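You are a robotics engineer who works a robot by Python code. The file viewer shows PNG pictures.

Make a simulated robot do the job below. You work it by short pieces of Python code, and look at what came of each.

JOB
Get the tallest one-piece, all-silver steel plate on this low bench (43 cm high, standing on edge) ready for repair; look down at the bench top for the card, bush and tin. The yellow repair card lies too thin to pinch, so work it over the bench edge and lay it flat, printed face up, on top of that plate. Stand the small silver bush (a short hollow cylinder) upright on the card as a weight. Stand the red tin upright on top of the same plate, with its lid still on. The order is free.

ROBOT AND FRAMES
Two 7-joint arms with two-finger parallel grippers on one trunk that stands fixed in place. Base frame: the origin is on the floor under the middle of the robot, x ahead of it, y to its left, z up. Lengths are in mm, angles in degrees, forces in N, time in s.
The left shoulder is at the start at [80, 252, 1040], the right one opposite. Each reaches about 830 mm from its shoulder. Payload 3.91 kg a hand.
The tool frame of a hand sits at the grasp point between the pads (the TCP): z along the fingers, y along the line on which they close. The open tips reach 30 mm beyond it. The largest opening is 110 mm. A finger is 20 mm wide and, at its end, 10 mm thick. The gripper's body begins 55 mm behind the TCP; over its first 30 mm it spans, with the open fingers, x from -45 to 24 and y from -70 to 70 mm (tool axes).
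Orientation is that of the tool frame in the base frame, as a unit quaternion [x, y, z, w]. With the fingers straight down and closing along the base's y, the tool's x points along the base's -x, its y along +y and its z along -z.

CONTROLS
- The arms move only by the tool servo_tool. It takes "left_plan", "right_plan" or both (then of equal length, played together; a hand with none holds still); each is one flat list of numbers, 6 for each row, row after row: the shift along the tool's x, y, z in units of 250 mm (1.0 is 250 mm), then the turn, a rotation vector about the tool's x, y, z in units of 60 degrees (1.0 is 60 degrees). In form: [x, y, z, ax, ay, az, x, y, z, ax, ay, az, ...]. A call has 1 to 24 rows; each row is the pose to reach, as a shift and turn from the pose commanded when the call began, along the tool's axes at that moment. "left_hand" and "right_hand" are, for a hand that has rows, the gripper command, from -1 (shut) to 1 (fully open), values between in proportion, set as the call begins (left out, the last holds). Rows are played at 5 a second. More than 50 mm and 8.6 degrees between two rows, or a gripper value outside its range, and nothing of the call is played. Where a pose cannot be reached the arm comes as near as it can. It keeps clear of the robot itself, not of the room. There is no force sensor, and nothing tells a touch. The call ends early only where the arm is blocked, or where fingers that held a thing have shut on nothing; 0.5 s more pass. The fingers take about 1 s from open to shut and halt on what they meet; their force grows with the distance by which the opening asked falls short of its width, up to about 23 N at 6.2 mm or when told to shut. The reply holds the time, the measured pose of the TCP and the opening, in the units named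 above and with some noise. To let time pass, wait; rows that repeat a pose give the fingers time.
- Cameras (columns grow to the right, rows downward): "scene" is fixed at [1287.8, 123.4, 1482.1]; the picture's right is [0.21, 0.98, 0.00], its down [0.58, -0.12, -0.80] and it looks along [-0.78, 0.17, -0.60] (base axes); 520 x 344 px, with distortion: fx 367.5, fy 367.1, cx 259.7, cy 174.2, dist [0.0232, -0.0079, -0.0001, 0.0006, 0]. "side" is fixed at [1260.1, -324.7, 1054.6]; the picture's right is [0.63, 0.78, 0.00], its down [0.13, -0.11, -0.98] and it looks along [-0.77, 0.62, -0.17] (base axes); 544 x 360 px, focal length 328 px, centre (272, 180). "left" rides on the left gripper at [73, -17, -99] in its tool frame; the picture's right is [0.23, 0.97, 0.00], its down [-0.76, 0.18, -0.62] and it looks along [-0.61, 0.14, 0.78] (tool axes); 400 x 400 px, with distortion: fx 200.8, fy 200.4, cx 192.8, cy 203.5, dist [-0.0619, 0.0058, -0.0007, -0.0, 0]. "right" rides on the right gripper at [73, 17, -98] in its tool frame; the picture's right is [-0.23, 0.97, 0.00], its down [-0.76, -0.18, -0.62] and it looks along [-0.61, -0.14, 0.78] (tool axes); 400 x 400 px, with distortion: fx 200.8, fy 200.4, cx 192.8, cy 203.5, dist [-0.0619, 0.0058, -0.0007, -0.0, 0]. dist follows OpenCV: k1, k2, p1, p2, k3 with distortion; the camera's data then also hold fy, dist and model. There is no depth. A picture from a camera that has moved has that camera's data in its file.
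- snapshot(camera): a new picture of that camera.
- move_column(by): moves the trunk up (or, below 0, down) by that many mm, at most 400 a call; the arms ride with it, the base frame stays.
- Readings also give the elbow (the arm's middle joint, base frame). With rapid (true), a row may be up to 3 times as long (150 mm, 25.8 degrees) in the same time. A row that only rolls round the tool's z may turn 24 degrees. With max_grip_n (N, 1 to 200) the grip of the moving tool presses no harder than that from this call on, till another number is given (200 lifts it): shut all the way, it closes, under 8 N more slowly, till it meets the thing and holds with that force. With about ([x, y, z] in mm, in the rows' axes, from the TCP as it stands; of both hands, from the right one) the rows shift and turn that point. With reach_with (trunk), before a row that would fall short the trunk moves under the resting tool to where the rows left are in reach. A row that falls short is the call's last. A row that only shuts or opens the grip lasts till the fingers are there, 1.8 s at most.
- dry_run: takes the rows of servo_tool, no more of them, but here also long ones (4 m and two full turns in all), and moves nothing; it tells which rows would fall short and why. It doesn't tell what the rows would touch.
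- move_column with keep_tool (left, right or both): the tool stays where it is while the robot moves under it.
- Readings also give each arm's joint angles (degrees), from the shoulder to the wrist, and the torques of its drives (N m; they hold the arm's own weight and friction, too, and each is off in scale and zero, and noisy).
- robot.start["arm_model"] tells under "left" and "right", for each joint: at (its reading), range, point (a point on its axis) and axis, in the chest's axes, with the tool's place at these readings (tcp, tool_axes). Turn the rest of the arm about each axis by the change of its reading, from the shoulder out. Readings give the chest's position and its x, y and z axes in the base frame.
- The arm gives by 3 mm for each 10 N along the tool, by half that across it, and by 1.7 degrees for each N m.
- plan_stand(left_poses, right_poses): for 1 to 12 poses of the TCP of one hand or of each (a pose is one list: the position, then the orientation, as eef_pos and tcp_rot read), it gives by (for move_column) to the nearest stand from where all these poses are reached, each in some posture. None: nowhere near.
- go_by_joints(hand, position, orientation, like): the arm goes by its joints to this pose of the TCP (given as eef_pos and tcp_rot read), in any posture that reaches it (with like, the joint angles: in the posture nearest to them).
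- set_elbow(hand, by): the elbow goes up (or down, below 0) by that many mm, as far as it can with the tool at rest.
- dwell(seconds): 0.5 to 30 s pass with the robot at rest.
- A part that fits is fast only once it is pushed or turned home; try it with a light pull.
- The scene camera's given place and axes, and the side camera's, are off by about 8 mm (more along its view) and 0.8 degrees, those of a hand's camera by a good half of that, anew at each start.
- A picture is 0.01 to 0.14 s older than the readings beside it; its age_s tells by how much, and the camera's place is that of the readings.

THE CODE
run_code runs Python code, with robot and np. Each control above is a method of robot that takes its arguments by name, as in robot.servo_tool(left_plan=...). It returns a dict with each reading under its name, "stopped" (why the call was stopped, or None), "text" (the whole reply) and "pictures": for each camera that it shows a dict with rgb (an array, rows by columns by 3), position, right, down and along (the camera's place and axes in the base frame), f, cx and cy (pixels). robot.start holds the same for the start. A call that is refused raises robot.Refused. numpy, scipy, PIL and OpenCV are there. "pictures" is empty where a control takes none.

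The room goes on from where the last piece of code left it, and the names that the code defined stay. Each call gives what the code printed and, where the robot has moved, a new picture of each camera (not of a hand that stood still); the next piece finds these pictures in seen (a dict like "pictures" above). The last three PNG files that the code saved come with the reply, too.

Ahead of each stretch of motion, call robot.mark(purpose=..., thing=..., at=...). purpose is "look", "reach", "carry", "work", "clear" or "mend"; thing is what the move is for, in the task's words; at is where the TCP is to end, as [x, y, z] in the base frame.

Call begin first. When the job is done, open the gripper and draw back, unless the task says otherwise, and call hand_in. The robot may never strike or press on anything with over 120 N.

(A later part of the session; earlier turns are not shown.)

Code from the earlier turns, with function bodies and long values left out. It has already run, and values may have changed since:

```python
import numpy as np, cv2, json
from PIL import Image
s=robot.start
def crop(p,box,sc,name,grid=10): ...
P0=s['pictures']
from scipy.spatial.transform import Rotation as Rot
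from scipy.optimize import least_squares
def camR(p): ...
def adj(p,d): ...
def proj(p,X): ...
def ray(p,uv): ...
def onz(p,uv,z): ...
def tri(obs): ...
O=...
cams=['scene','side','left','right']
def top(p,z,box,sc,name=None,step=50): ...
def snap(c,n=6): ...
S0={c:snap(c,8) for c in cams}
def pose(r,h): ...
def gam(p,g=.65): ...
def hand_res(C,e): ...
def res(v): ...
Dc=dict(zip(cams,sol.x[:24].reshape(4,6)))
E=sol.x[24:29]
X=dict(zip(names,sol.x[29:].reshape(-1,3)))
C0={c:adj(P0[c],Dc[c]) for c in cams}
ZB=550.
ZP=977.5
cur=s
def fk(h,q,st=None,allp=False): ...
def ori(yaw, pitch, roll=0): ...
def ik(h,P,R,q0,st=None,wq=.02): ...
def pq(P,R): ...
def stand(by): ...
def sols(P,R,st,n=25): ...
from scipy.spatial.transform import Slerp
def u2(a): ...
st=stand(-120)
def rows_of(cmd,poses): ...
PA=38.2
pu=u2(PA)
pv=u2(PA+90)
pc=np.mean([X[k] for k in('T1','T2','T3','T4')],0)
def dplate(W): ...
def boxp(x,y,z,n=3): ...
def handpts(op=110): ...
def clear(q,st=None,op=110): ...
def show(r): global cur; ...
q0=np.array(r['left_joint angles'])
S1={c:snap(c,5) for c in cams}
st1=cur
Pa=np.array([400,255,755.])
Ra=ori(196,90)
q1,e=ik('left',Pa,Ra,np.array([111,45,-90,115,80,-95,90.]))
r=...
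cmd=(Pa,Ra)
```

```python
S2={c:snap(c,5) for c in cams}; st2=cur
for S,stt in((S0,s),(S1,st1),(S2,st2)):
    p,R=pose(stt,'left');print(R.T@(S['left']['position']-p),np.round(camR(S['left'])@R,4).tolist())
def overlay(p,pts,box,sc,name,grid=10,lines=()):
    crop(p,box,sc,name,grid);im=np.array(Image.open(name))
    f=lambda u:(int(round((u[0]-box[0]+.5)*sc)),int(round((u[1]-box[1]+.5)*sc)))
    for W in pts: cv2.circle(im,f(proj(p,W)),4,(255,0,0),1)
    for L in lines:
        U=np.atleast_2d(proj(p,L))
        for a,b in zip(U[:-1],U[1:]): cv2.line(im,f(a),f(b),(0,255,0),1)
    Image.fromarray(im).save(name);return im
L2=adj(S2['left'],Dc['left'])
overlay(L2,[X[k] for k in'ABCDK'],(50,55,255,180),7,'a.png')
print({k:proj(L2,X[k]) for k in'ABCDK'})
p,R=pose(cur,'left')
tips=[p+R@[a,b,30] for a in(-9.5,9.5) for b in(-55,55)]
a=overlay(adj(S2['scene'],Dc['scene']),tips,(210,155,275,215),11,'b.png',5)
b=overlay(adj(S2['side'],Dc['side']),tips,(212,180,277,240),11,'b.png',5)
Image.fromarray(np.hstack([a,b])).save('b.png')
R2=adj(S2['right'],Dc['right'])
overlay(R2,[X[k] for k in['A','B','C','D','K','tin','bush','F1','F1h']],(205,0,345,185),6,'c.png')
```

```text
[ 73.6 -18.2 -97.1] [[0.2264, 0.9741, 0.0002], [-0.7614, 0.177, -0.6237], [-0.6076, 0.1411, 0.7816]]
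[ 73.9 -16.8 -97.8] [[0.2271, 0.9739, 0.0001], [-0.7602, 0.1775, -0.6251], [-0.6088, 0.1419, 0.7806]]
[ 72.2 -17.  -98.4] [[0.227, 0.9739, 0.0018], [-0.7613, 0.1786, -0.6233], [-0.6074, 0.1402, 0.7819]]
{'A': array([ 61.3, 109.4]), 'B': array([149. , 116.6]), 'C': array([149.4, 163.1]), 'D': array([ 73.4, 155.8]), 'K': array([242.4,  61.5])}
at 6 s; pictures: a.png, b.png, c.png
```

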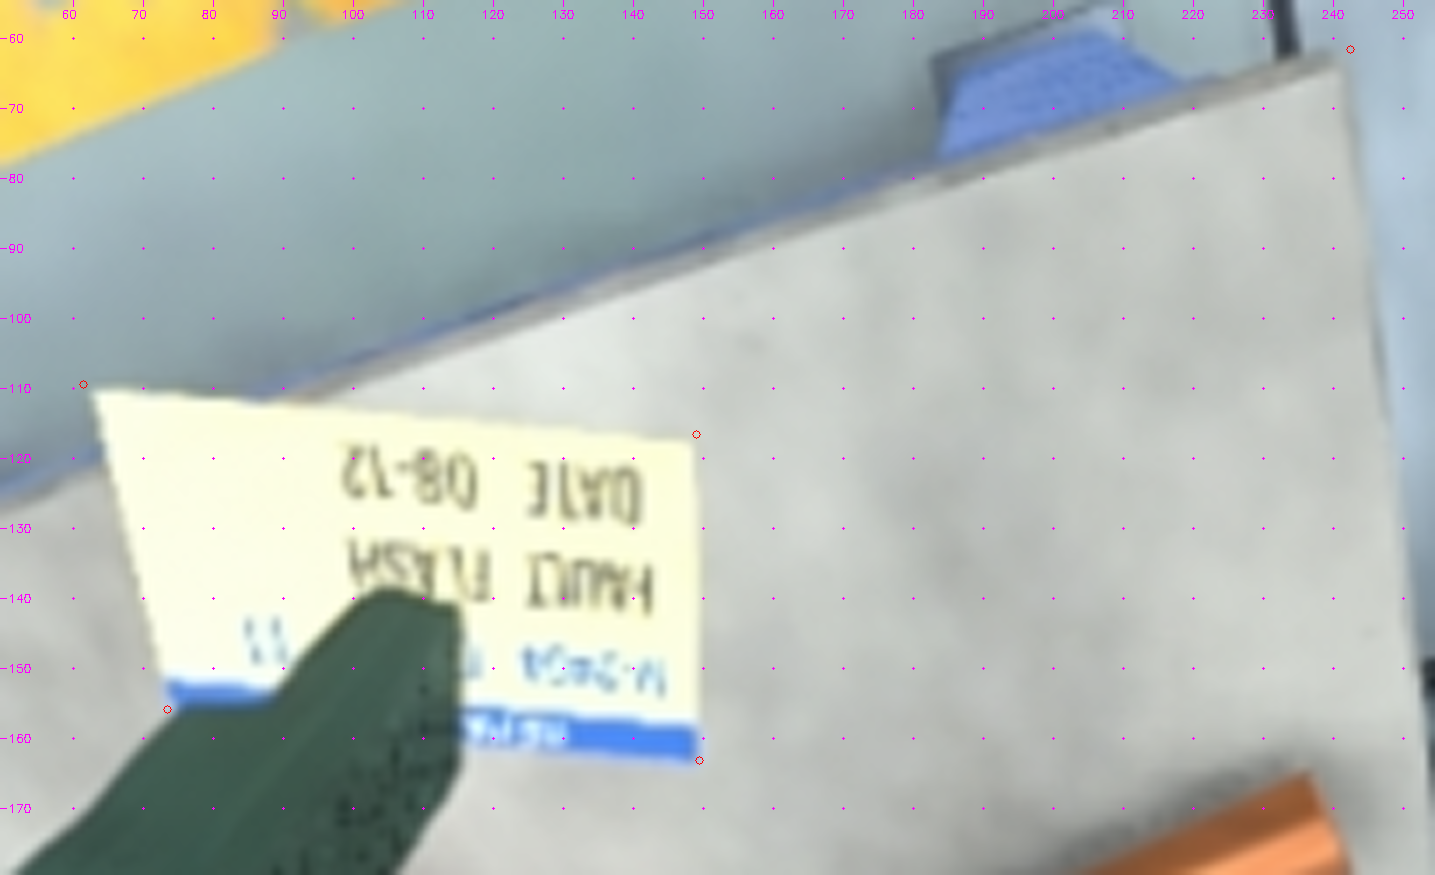

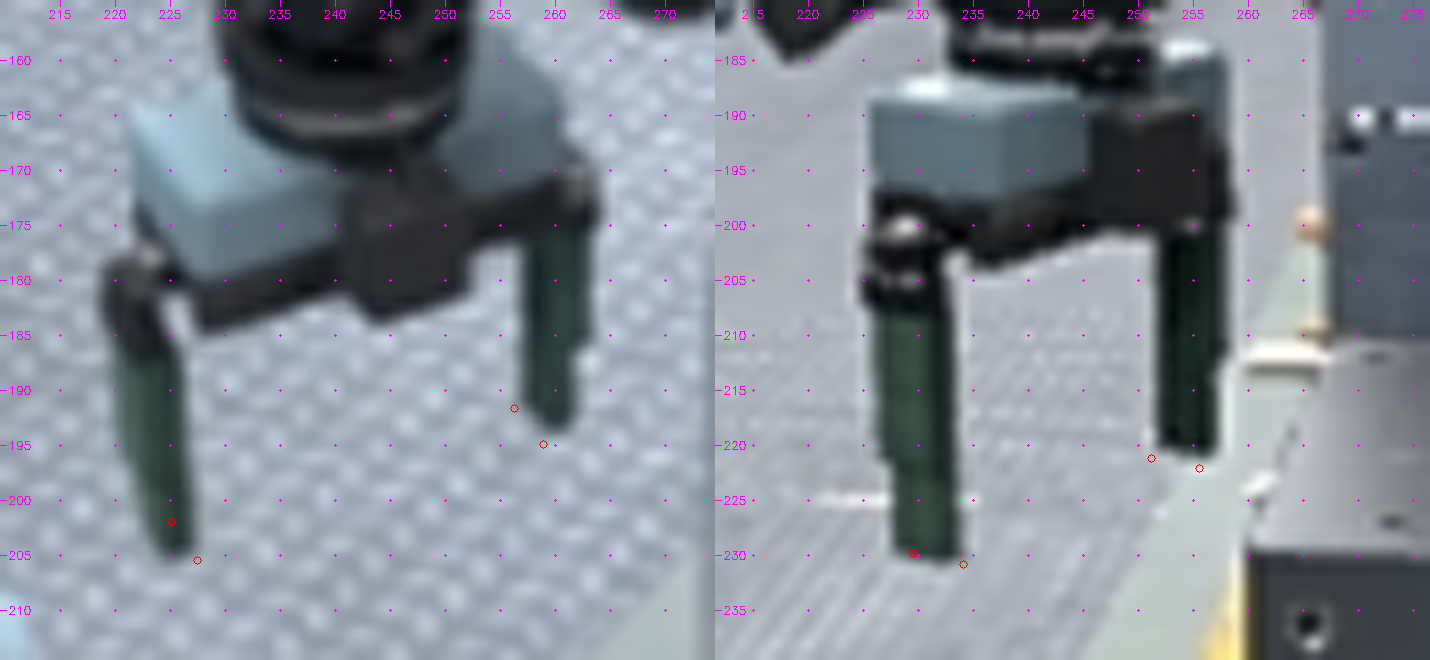

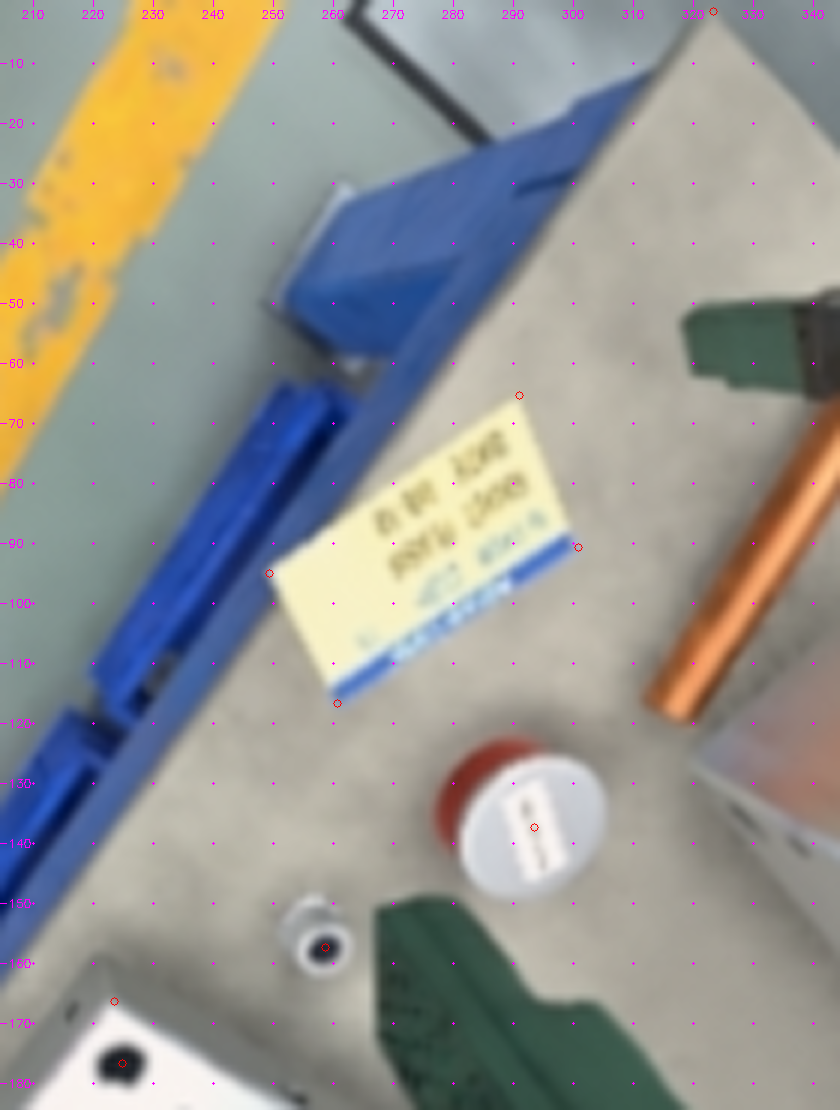

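```python
VIEWS={c:(c,P0[c]) for c in cams}; VIEWS['L2']=('left',S2['left'])
O['A']['L2']=(62.6,110);O['B']['L2']=(148.8,117.7);O['C']['L2']=(149.4,163.6);O['K']['L2']=(241,64);O['K']['right']=(300,7.2)
def bundle(verbose=True):
    global Dc,X,C0,E
    names=list(O)
    X0=np.array([X[n] if n in X else tri([(adj(VIEWS[v][1],Dc[VIEWS[v][0]]),uv) for v,uv in O[n].items()]) for n in names])
    def res(v):
        D=dict(zip(cams,v[:24].reshape(4,6)));e=v[24:29];Xx=v[29:].reshape(-1,3)
        C={k:adj(p,D[c]) for k,(c,p) in VIEWS.items()}
        r=hand_res(C,e)
        for n,x in zip(names,Xx):
            for c,uv in O[n].items(): r+=list((proj(C[c],x)-uv)/(1.0 if n[0] in'TF' else 0.5))
        for i,c in enumerate(cams):
            sg=np.array([5,5,9,.5,.5,.5])*(1 if i<2 else .6); r+=list(D[c]/sg)
        r+=list((Xx[:4,2]-Xx[4,2]-.5)/.7); r+=list((Xx[8:11,2]-Xx[7,2])/1.)
        return np.array(r)
    sol=least_squares(res,np.r_[np.ravel([Dc[c] for c in cams]),E,X0.ravel()])
    Dc=dict(zip(cams,sol.x[:24].reshape(4,6)));E=sol.x[24:29];X=dict(zip(names,sol.x[29:].reshape(-1,3)))
    C0={k:adj(p,Dc[c]) for k,(c,p) in VIEWS.items()}
    sd=np.sqrt(np.diag(np.linalg.inv(sol.jac.T@sol.jac)))[29:].reshape(-1,3)
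    if verbose:
        for c in cams: print(c,np.round(Dc[c],2).tolist())
        for n,x0 in zip(names,sd):
            if n[0]!='h': print(n,X[n],x0,{c:(proj(C0[c],X[n])-uv).round(1).tolist() for c,uv in O[n].items() if c not in cams})
bundle()
print([onz(C0['L2'],uv,X['K'][2]) for uv in((50,127.7),(64,122.5),(93,112.3),(150,92.8),(200,76.8),(241,64))])
def path(cmd,wps,v=40,w=7.5,ease=True,n=None):
    # rows along the waypoints, eased at both ends
    L=[cmd]+[(np.array(P,float),R) for P,R in wps]
    d=[max(np.linalg.norm(b[0]-a[0])/v,np.degrees(Rot.from_matrix(a[1].T@b[1]).magnitude())/w,1e-6) for a,b in zip(L[:-1],L[1:])]
    S=np.r_[0,np.cumsum(d)]
    n=n or int(np.ceil(S[-1]+(1 if ease and S[-1]>1 else 0)))
    st=np.ones(n)
    if ease and n>2: st[0]=st[-1]=.5
    t=np.minimum(np.cumsum(st)/st.sum()*S[-1],S[-1])
    sl=Slerp(S,Rot.from_matrix([l[1] for l in L]));Ps=np.array([l[0] for l in L])
    return [(np.array([np.interp(x,S,Ps[:,i]) for i in range(3)]),sl(x).as_matrix()) for x in t]
def handclear(poses,op=110): return min(dplate(P+handpts(op)@R.T).min() for P,R in poses)
def dry(poses):
    k=int(np.ceil(len(poses)/24)); ps=poses[::-1][::k][::-1]
    return robot.dry_run(left_plan=rows_of(cmd,ps))['text']
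def play(poses,op=None,**kw):
    global cmd
    assert len(poses)<=24,len(poses)
    if op is not None: kw['left_hand']=float(op/55-1)
    r=robot.servo_tool(left_plan=rows_of(cmd,poses),**kw);cmd=poses[-1];show(r)
    P,R=pose(r,'left');print('  err',P-cmd[0],np.degrees(Rot.from_matrix(R@cmd[1].T).as_rotvec()).round(2).tolist())
    ex=[l for l in r['text'].split('\n') if not l.startswith(('left_','right_','clock','chest','trunk travel'))]
    if ex: print(ex)
    LOG.append((cmd,r));return r
LOG=[]
cc=np.mean([X[k] for k in'ABCD'],0);press0=cc+14*u2(113);press0[2]=ZB+30
pp=path(cmd,[(press0+[0,0,30],ori(203,90))]);print(len(pp),handclear(pp),dry(pp))
r=play(pp,op=64)
```

```text
scene [2.43, -2.11, 1.91, -0.05, 0.05, 0.23]
side [-1.51, 1.47, -2.93, -0.15, -0.37, -0.4]
left [1.51, 5.76, -3.4, 0.1, -0.48, -0.04]
right [-2.41, -3.65, -10.56, 0.58, -0.15, -0.35]
A [490.5  88.4 549.3] [1.  0.8 1.7] {'L2': [-0.4, 0.1]}
B [440.2 206.3 549.6] [0.9 0.7 1.8] {'L2': [0.0, -0.1]}
C [510.5 235.6 549.9] [1.1 0.8 1.7] {'L2': [0.0, -0.0]}
D [560.  117.  549.2] [1.3 1.1 1.8] {}
K [318.2 284.7 549. ] [0.7 0.8 1.7] {'L2': [0.2, -0.2]}
tin [628.5 200.7 594.9] [1.4 1.1 1.9] {}
bush [677.1  95.6 583.3] [1.5 1.1 2. ] {}
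T1 [627.  299.5 977.3] [1.7 1.3 1.3] {}
T2 [552.4 393.1 977.6] [2.1 1.6 1.4] {}
T3 [861.8 480.  977.5] [2.6 3.  1.5] {}
T4 [780.7 582.8 977.6] [3.1 3.5 1.5] {}
F1 [667.1 -22.7 614.9] [2.2 1.6 2.7] {}
F1h [704.6 -24.1 616.4] [2.2 1.7 2.7] {}
[array([527.2,  74.7, 549. ]), array([508.4,  93.6, 549. ]), array([472.4, 130.4, 549. ]), array([408.2, 194.9, 549. ]), array([357.7, 245.8, 549. ]), array([318.5, 284.6, 549. ])]
6 115.50778755915468 every row is in reach
t 7.8 stop None pos [495.4 174.8 610.1] open 64.2 q [107.9, 41.4, -83.6, 110.7, 71.5, -88.1, 91.7] tq [16.93, 2.13, 6.6, 2.58, -0.06, 0.07, 0.01] elb [356.1, 448.8, 820.0] chest [91.2, 0.9, 932.7]
  err [0.6 0.1 0.1] [0.11, 0.02, 0.07]
["left joints allow a turn about the tool's z of: [260.0, -80.0]"]
at 8 s; pictures: scene, left, side
```

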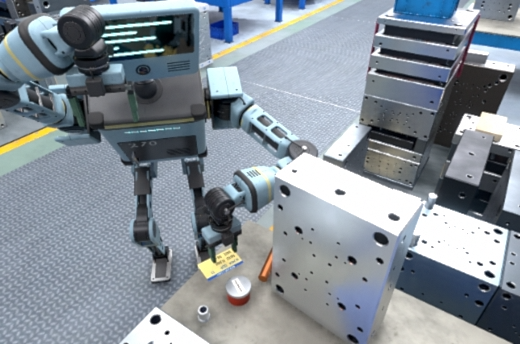

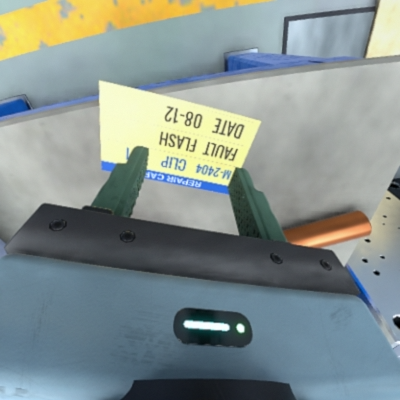

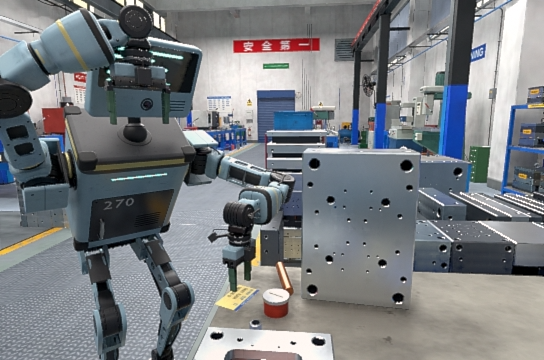

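```python
S3={c:snap(c,5) for c in cams}; st3=cur
L3=adj(S3['left'],Dc['left'])
overlay(L3,[X[k] for k in'ABCD'],(85,70,275,205),7,'a.png')
print({k:proj(L3,X[k]) for k in'ABCDK'})
p,R=pose(cur,'left');print([proj(L3,p+R@[a,b,30]) for a in(-9.5,9.5) for b in(-32,32)])
print(R.T@(S3['left']['position']-p))
```

```text
{'A': array([96. , 79.3]), 'B': array([261.3, 120.2]), 'C': array([228.8, 194.7]), 'D': array([ 98.6, 168.5]), 'K': array([453.8,  55.4])}
[array([145. , 169.4]), array([225.3, 185.4]), array([147.5, 146.1]), array([233.6, 164.8])]
[ 73.2 -17.  -98.1]
at 8 s; pictures: a.png
```

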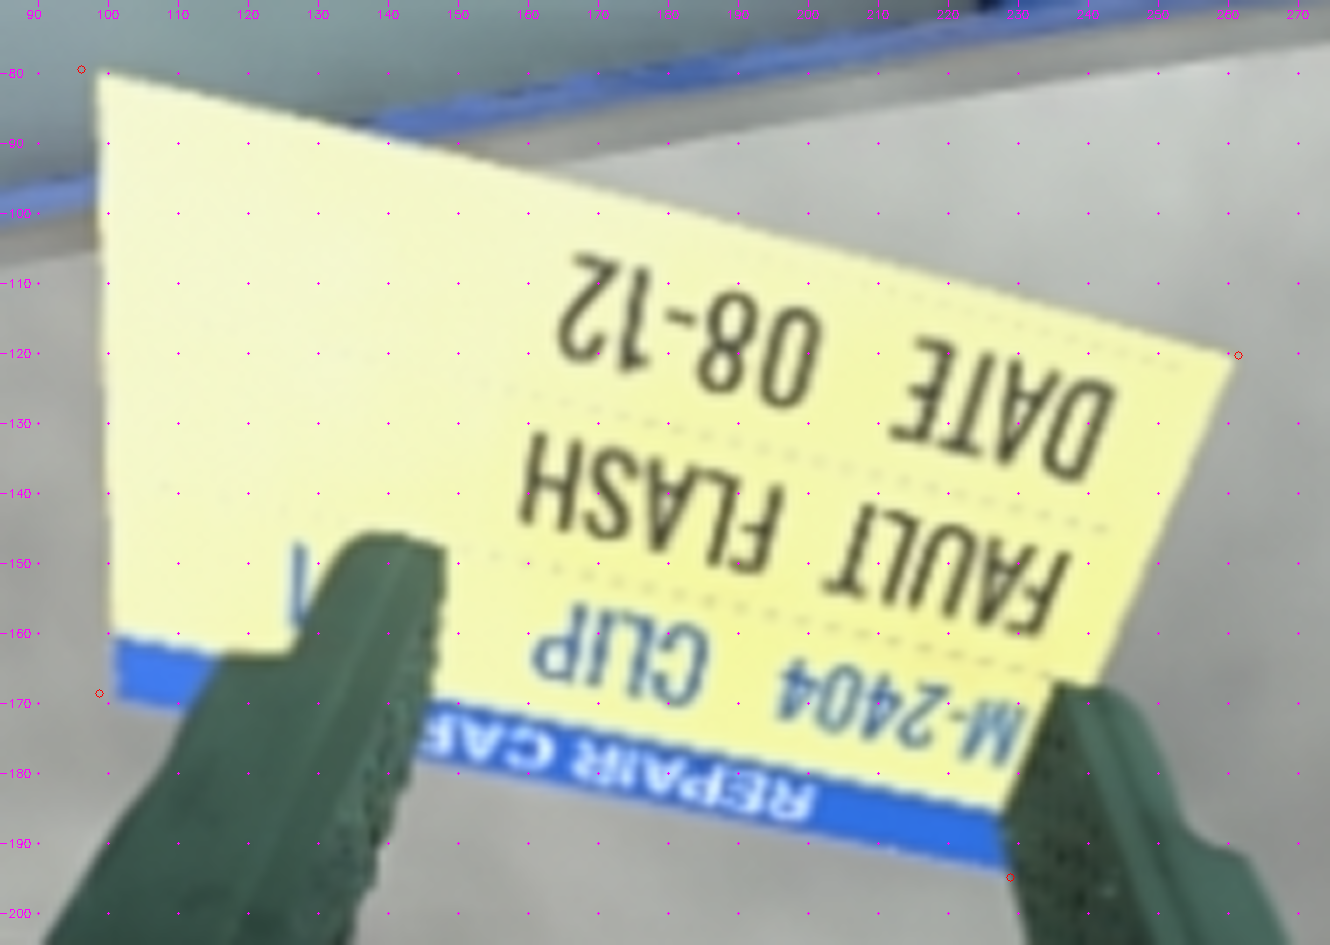

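```python
VIEWS['L3']=('left',S3['left'])
O['A']['L3']=(98.2,79.7);O['B']['L3']=(261.3,120.6);O['C']['L3']=(229.3,194.4);O['D']['L3']=(100.7,169.3)
# letter landmarks seen in both close views
O['hO']=dict(L2=(115.8,123.5),L3=(197.7,120.7))
bundle()
print(X['hO'])
for z in(547,549,551):
    print(z,[ (onz(C0['L3'],O[k]['L3'],z)-onz(C0['L2'],O[k]['L2'],z))[:2] for k in['A','B','C','hO']])
zc=np.mean([X[k][2] for k in'ABCD'])
Q={k:onz(C0['L3'],O[k]['L3'],zc) for k in'ABCD'}
for a,b in['AB','BC','CD','DA']: print(a,b,np.linalg.norm(Q[a]-Q[b]),np.degrees(np.arctan2(*(Q[b]-Q[a])[[1,0]])))
print([onz(C0['L3'],uv,zc-.7) for uv in((85,108),(98,105),(160,94),(210,84.5),(270,76.3))])
cc=np.mean(list(Q.values()),0);print(cc)
```

```text
scene [2.87, -2.35, 1.79, -0.05, 0.05, 0.3]
side [-0.68, 1.64, -2.68, -0.16, -0.34, -0.34]
left [1.29, 5.82, -3.46, 0.08, -0.58, -0.07]
right [-2.48, -3.58, -10.62, 0.56, -0.2, -0.35]
A [490.1  89.5 548.8] [0.6 0.4 1.1] {'L2': [0.2, 0.1], 'L3': [-0.4, -0.0]}
B [440.2 206.8 549.1] [0.4 0.6 1.1] {'L2': [0.2, 0.0], 'L3': [0.1, -0.1]}
C [510.2 236.3 549.4] [0.6 0.7 1.1] {'L2': [0.2, -0.1], 'L3': [-0.1, 0.1]}
D [559.9 118.8 548.6] [0.8 0.5 1.1] {'L3': [-0.2, -0.2]}
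K [317.8 285.2 548.4] [0.6 0.7 1. ] {'L2': [0.4, -0.2]}
tin [628.3 201.7 594.5] [1.1 1.  1.6] {}
bush [677.   96.6 582.7] [1.2 1.  1.6] {}
T1 [626.7 300.  977.3] [1.6 1.3 1.2] {}
T2 [552.1 393.6 977.7] [2.  1.6 1.3] {}
T3 [861.4 480.9 977.5] [2.5 3.  1.5] {}
T4 [780.1 583.8 977.7] [3.  3.4 1.5] {}
F1 [667.1 -21.8 614.3] [2.  1.5 2.4] {}
F1h [704.5 -23.2 615.7] [2.  1.5 2.4] {}
[471.  165.6 550.2]
547 [array([-0.4,  0.9]), array([-0.7,  1.2]), array([-0.8,  1.6]), array([-1.4,  0.9])]
549 [array([-0.1,  0.5]), array([-0. ,  0.2]), array([-0.6,  0.4]), array([-1. ,  0.2])]
551 [array([0.2, 0.2]), array([ 0.6, -0.7]), array([-0.4, -0.7]), array([-0.5, -0.6])]
A B 127.10797556006175 112.96169295735636
B C 76.00817191914544 22.945081591161372
C D 127.4223102922627 -67.17913971217097
D A 75.69571145979201 -157.29262345365706
[array([514.9,  88.4, 548.2]), array([506.9,  96.1, 548.2]), array([472.3, 131.3, 548.2]), array([445.2, 157.4, 548.2]), array([414.7, 188.5, 548.2])]
[500.  163.  548.9]
at 8 s; pictures: none, as the robot has not moved
```

```python
press0=cc+14*u2(113);press0[2]=576.2
cf=np.array([468,163.3,0]);press1=cf+14*u2(45);press1[2]=576.2
for ps in(15,25,35):
    tip=cf-39.5*u2(45);Pp=tip-30*u2(ps);Pp[2]=550
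    print(ps,Pp,dry([(press0,ori(203,90)),(press1,ori(135,90)),(press1+[0,0,20],ori(135,90)),(Pp-40*u2(ps)+[0,0,40],ori(ps+10,45,-90)),(Pp-40*u2(ps),ori(ps,0,-90)),(Pp,ori(ps,0,-90))]))
    print(ik('left',Pp,ori(ps,0,-90),np.array([50,5,-55,100,-70,-95,0.])))
pp=[(press0+[0,0,h],ori(203,90)) for h in(20,9,4,1.5,0)]
r=play(pp)
def campose(p=None):
    p=p or robot.snapshot(camera='left')['pictures']['left']
    R=camR(p).T@CT; U,_,V=np.linalg.svd(R);R=U@V
    return p['position']-R@CO,R
CT=np.mean([camR(S['left'])@pose(t,'left')[1] for S,t in((S0,s),(S1,st1),(S2,st2),(S3,st3))],0)
CO=np.mean([pose(t,'left')[1].T@(S['left']['position']-pose(t,'left')[0]) for S,t in((S0,s),(S1,st1),(S2,st2),(S3,st3))],0)
print(campose(S3['left'])[0],campose()[0])
```

```text
15 [411.1 127.6 550. ] left hand would fall short: row 5, 6 (row 5: joint 3, 6 at its end (1 is at the shoulder); short by 25.0 mm and 31.0 degrees; another posture of the arm reaches the last pose; with reach_with the robot looks for a place from which the rows are in reach)
(array([ 41.4,  24.3, -70.2, 107.7, -81. , -86. ,   4.8]), np.float64(0.004026424263913567))
25 [412.9 122.7 550. ] left hand would fall short: row 5, 6 (row 5: the arm would meet the robot's body; short by 23.0 mm and 29.0 degrees; another posture of the arm reaches the last pose; with reach_with the robot looks for a place from which the rows are in reach)
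(array([ 41.3,  17.2, -67.9, 102.9, -82.3, -93.4,   2.7]), np.float64(0.002658426656289309))
35 [415.5 118.2 550. ] left hand would fall short: row 5, 6 (row 5: the arm would meet the robot's body; short by 23.0 mm and 28.0 degrees; another posture of the arm reaches the last pose; with reach_with the robot looks for a place from which the rows are in reach)
(array([  41.9,   10.4,  -65.3,   97.2,  -83.7, -100.4,    1.6]), np.float64(0.002380593660897905))
t 9.0 stop None pos [495.3 175.7 580.2] open 64.2 q [105.5, 40.9, -85.9, 108.4, 68.4, -84.4, 90.9] tq [12.95, 0.95, 4.49, 1.05, -0.41, 0.47, -0.05] elb [353.5, 446.9, 810.4] chest [90.9, 0.7, 935.2]
  err [ 0.8 -0.2  4. ] [0.14, -0.09, 0.07]
["left joints allow a turn about the tool's z of: [270.0, -100.0]"]
[495.4 175.2 610.4] [493.7 175.1 579.7]
at 9 s; pictures: scene, left, side
```

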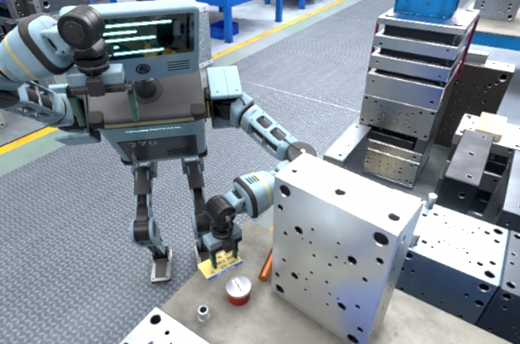

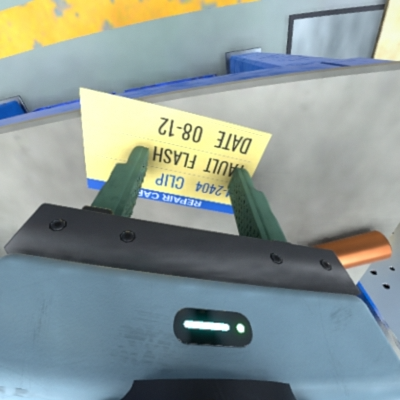

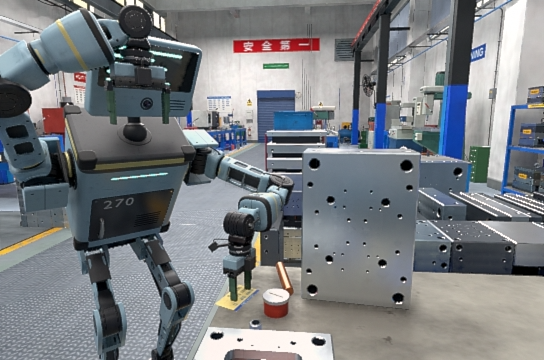

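```python
def jac(q,st=None):
    P,R=fk('left',q,st);J=[]
    for i in range(7):
        d=np.zeros(7);d[i]=.01;P2,R2=fk('left',q+d,st)
        J.append(np.r_[(P2-P)/1000,Rot.from_matrix(R2@R.T).as_rotvec()]/np.radians(.01))
    return np.array(J)
def wrench(r1,r0):
    dt=np.array(r1['left_joint torques'])-r0['left_joint torques'];W=1/np.array([.6,.6,.4,.4,.08,.08,.08])
    return np.round(np.linalg.lstsq(jac(np.array(r1['left_joint angles']),r1)*W[:,None],-dt*W,rcond=None)[0],2).tolist()
print(wrench(cur,st3))
qc=np.array(cur['left_joint angles'])
qs,e=ik('left',press1+[0,0,25],ori(135,90),qc-[0,0,0,0,0,0,68]);print(qs,e)
for ps in(10,20,30):
    tip=cf-39.5*u2(45);Pp=tip-30*u2(ps);Pp[2]=550
    Pq=Pp-45*u2(ps)
    qp,e=ik('left',Pq,ori(ps,0,-90),np.array([45,20,-65,105,-75,-90,0.]));print(ps,qp,e)
    W=[fk('left',qs+(qp-qs)*t) for t in np.linspace(0,1,11)[1:-1]]
    if ps==20:
        for P,R in W: print(P,R[:,2].round(2).tolist(),R[:,1].round(2).tolist())
    print(dry([(press1,ori(135,90)),(press1+[0,0,25],ori(135,90))]+W+[(Pq,ori(ps,0,-90)),(Pp,ori(ps,0,-90))]))
```

```text
[-4.24, 3.92, 11.2, -0.5, -0.33, 0.05]
[106.6  42.1 -85.2 113.4  69.8 -86.8  26.1] 0.0009780946176184003
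10 [ 38.9  27.9 -75.9 110.9 -84.8 -86.9   6.5] 0.0025838863685105763
every row is in reach
20 [ 38.4  19.6 -73.5 105.7 -85.7 -94.2   3.6] 0.0020412596057328663
[491.1 172.9 566.3] [0.15, 0.07, -0.99] [0.74, 0.65, 0.16]
[499.9 170.1 538.2] [0.29, 0.12, -0.95] [0.75, 0.58, 0.31]
[503.9 165.1 517.1] [0.43, 0.17, -0.89] [0.73, 0.51, 0.45]
[502.4 158.5 502.8] [0.56, 0.2, -0.8] [0.68, 0.44, 0.59]
[495.  150.9 495.5] [0.68, 0.23, -0.7] [0.6, 0.37, 0.71]
[481.6 142.8 494.7] [0.77, 0.25, -0.58] [0.5, 0.3, 0.81]
[462.1 134.6 500.3] [0.85, 0.28, -0.45] [0.39, 0.23, 0.89]
[436.7 126.5 511.8] [0.9, 0.3, -0.3] [0.27, 0.16, 0.95]
[405.7 118.3 528.5] [0.93, 0.32, -0.15] [0.13, 0.08, 0.99]
every row is in reach
30 [  39.    11.6  -70.8   99.3  -86.8 -101.1    2. ] 0.003352791072380941
every row is in reach
at 9 s; pictures: scene, side
```

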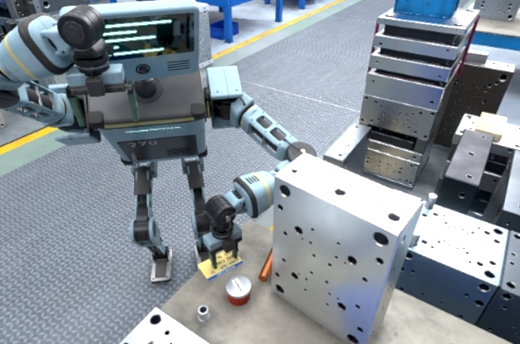

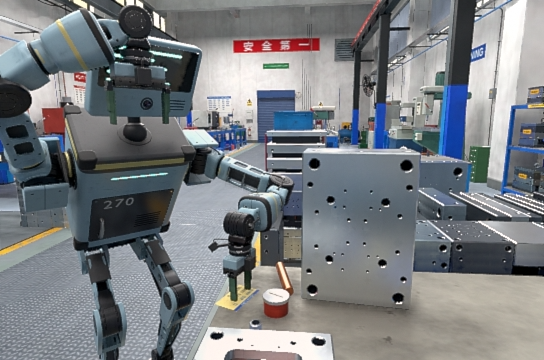

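```python
ZC=550.
robot.mark(purpose='work',thing='yellow repair card',at=press1.round().tolist())
mid=press0+(press1-press0)*.6
r=play(path(cmd,[(mid,ori(203-68*.6,90))],v=8,w=5.5))
def cardquad(p,z,name=None):
    im=p['rgb'].astype(int);m=((im[...,0]+im[...,1])/2-im[...,2]>28)&(im[...,1]>185)&(abs(im[...,0]-im[...,1])<22)
    n,lab,stt,_=cv2.connectedComponentsWithStats(m.astype(np.uint8));k=1+np.argmax(stt[1:,4])
    cs,_=cv2.findContours((lab==k).astype(np.uint8),cv2.RETR_EXTERNAL,cv2.CHAIN_APPROX_NONE)
    W=np.array([onz(p,u,z)[:2] for u in max(cs,key=len)[:,0]]);return cv2.minAreaRect(W.astype(np.float32))
L=adj(snap('left',3),Dc['left']);print(cardquad(C0['L3'],ZC),cardquad(L,ZC),mid-14*u2(113-68*.6),113-68*.6)
top(L,ZC,(380,600,50,280),3.5,'a.png',20)
```

```text
t 11.1 stop None pos [486.4 172.5 580.9] open 63.8 q [108.4, 41.5, -90.0, 110.4, 69.4, -82.1, 53.1] tq [13.97, 1.3, 3.83, 1.51, -0.24, 0.15, -0.2] elb [357.7, 451.2, 824.5] chest [89.9, -0.1, 933.2]
  err [ 1.8 -1.8  4.7] [-0.04, -0.23, 0.55]
["left joints allow a turn about the tool's z of: [230.0, -140.0]"]
((494.5289611816406, 160.6138916015625), (64.63946533203125, 126.95846557617188), 23.00343132019043) ((496.4527282714844, 134.25714111328125), (130.352294921875, 182.15496826171875), 44.62347412109375) [480.3 161.  576.2] 72.2
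at 11 s; pictures: scene, left, side, a.png
```

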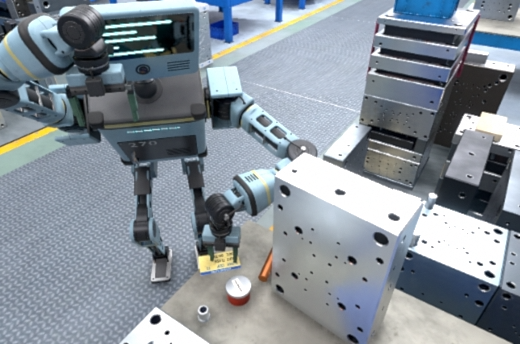

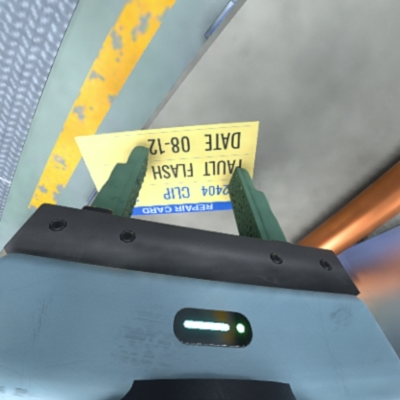

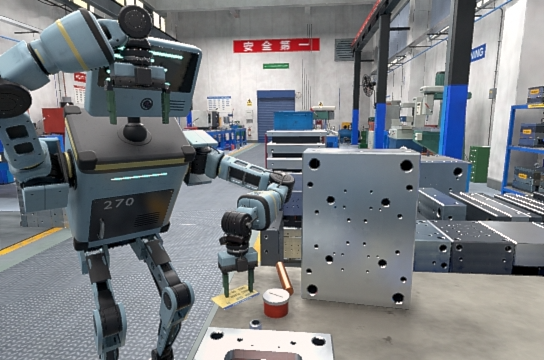

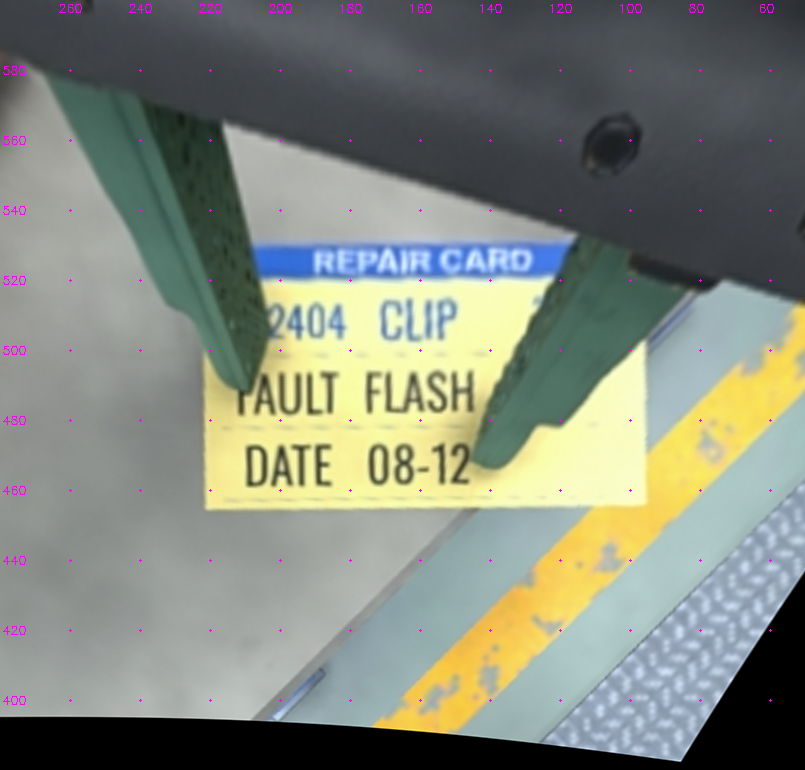

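```python
p2=cmd[0]-14*u2(45)
r=play(path(cmd,[(p2,ori(142,90))],v=4,w=5))
L=adj(snap('left',3),Dc['left'])
top(L,ZC,(380,600,50,280),3.5,'a.png',20);print(wrench(cur,st3))
```

```text
t 12.6 stop None pos [475.8 164.7 580. ] open 64.0 q [110.2, 40.6, -92.8, 111.9, 69.9, -81.3, 35.5] tq [13.39, 0.71, 3.52, 1.8, 0.17, 0.02, -0.19] elb [364.5, 447.8, 823.9] chest [90.0, 0.0, 933.0]
  err [1.1 0.3 3.8] [-0.07, -0.22, 0.19]
["left joints allow a turn about the tool's z of: [210.0, -140.0]"]
[-1.95, 4.2, 10.12, -0.77, -0.63, 0.2]
at 13 s; pictures: scene, left, side, a.png
```

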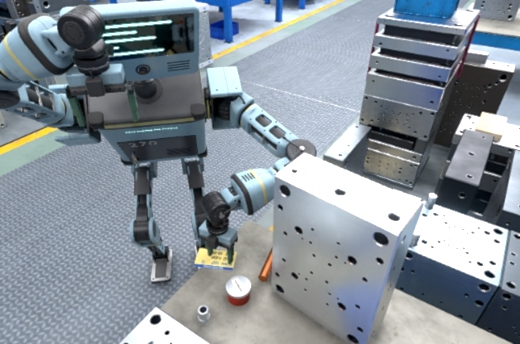

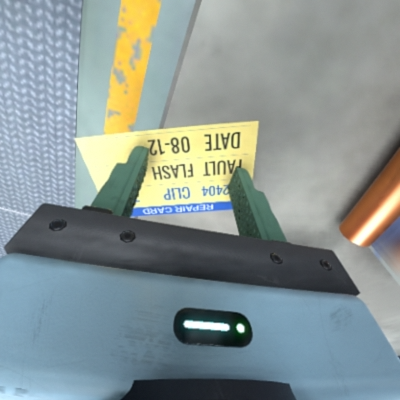

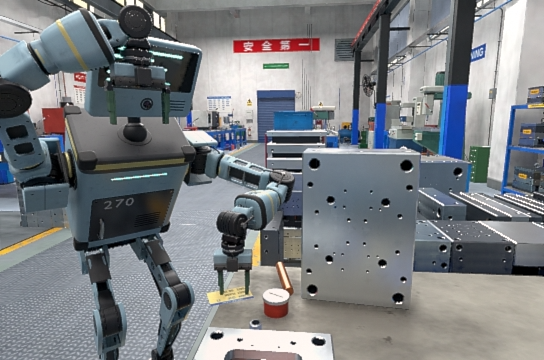

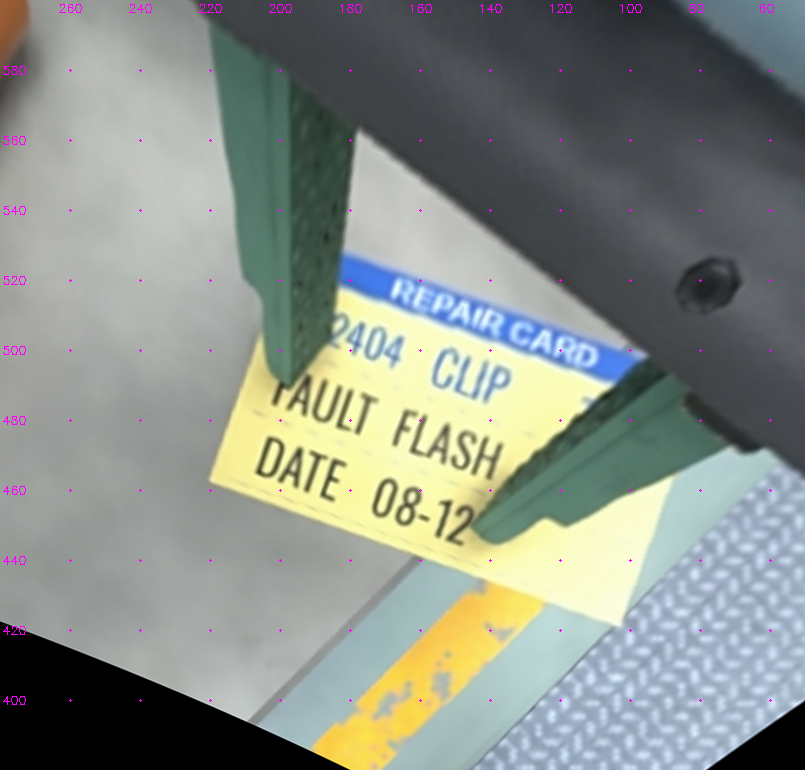

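```python
cA=np.array([421,102.5,ZC]);phi=70.6
def dbox(W,c,ang,half):
    D=np.atleast_2d(W)-c;d=abs(np.c_[D@u2(ang),D@u2(ang+90),D[:,2]])-half
    return np.linalg.norm(np.maximum(d,0),axis=1)+np.minimum(d.max(1),0)
def dbench(W): return dbox(W,np.array([318,285,275.])+418*u2(-45)+700*u2(45),45,np.array([700,418,274.3]))
def fine(op): return np.vstack([boxp((-10,10),(op/2,op/2+10),(0,30),5),boxp((-10,10),(-op/2-10,-op/2),(0,30),5),handpts(op)])
ccen=cA+63.5*u2(phi)+38*u2(phi-90)
from scipy.interpolate import CubicSpline, PchipInterpolator
def smooth(wps,n=40):
    # wps: rows of x,y,z,yaw,pitch,roll -> dense poses on a smooth curve
    W=np.array(wps,float);d=np.r_[0,np.cumsum(np.maximum(np.linalg.norm(np.diff(W[:,:3],axis=0),axis=1)/40,np.linalg.norm(np.diff(W[:,3:],axis=0),axis=1)/7.5))]
    f=PchipInterpolator(d,W);return [(w[:3],ori(*w[3:])) for w in f(np.linspace(0,d[-1],n+1)[1:])]
print(cmd[0],np.round(cmd[1]-ori(52,90,-90),3).max())
cands={}
for ps in(30,22):
    tip=cA+16*u2(phi)+22*u2(phi-90);Pp=tip-30*u2(ps);Pp[2]=550.3
    for nm,m in dict(a=[[425,122,600,42,72,-90],[385,85,572,34,42,-90]],b=[[440,130,600,40,62,-90],[400,85,572,ps,35,-90]],c=[[425,122,600,45,78,-90],[375,75,560,38,50,-90]]).items():
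        W=[[*cmd[0],52,90,-90],[*(cmd[0]+[0,0,16]),52,90,-90]]+m+[[*(Pp-30*u2(ps)),ps,8,-90],[*Pp,ps,0,-90]]
        pp=path(cmd,smooth(W),v=25,w=7.5);cands[ps,nm]=pp
        dd=smooth(W,80)[6:]
        print(ps,nm,len(pp),[round(min(dbox(P+fine(op)@R.T,ccen,phi,np.array([63.5,38,.5])).min() for P,R in dd),1) for op in(64,40)],round(min(dbench(P+fine(64)@R.T).min() for P,R in dd),1),dry(pp))
for yw in(-10,-2,10):
    print(yw,ik('left',np.array([545,355,979.]),ori(yw,0,-90),np.array([95,45,-45,130,-25,-95,-45.])))
```

```text
[474.7 164.4 576.2] -0.0
30 a 15 [np.float64(10.7), np.float64(11.7)] 18.2 left hand would fall short: row 12, 13, 14, 15 (row 12: the arm would meet the robot's body; short by 7.0 mm and 9.0 degrees; another posture of the arm reaches the last pose; with reach_with the robot looks for a place from which the rows are in reach)
30 b 15 [np.float64(-0.2), np.float64(0.4)] 16.6 left hand would fall short: row 12, 13, 14, 15 (row 12: the arm would meet the robot's body; short by 8.0 mm and 8.0 degrees; another posture of the arm reaches the last pose; with reach_with the robot looks for a place from which the rows are in reach)
30 c 16 [np.float64(10.3), np.float64(10.0)] 19.7 left hand would fall short: row 12, 13, 14, 15, 16 (row 12: the arm would meet the robot's body; short by 2.0 mm and 4.0 degrees; another posture of the arm reaches the last pose; with reach_with the robot looks for a place from which the rows are in reach)
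22 a 15 [np.float64(10.8), np.float64(11.8)] 18.3 left hand would fall short: row 12, 13, 14, 15 (row 12: the arm would meet the robot's body; short by 6.0 mm and 10.0 degrees; another posture of the arm reaches the last pose; with reach_with the robot looks for a place from which the rows are in reach)
22 b 16 [np.float64(-0.1), np.float64(1.1)] 16.8 left hand would fall short: row 13, 14, 15, 16 (row 13: joint 3, 6 at its end (1 is at the shoulder); short by 8.0 mm and 8.0 degrees; another posture of the arm reaches the last pose; with reach_with the robot looks for a place from which the rows are in reach)
22 c 16 [np.float64(10.2), np.float64(10.0)] 19.9 left hand would fall short: row 12, 13, 14, 15, 16 (row 12: the arm would meet the robot's body; short by 2.0 mm and 4.0 degrees; another posture of the arm reaches the last pose; with reach_with the robot looks for a place from which the rows are in reach)
-10 (array([ 62.3,  49.1,  12.8, 136.7,  41.6, -62.2, -64.9]), np.float64(0.03210931701037895))
-2 (array([ 64.6,  55.6,   4.7, 139.5,  28.5, -65.6, -50.1]), np.float64(0.028918636482164202))
10 (array([ 80.8,  67.4, -20.1, 141.5,  14.2, -76.8, -28.2]), np.float64(0.01968051906393147))
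at 13 s; pictures: scene, side
```

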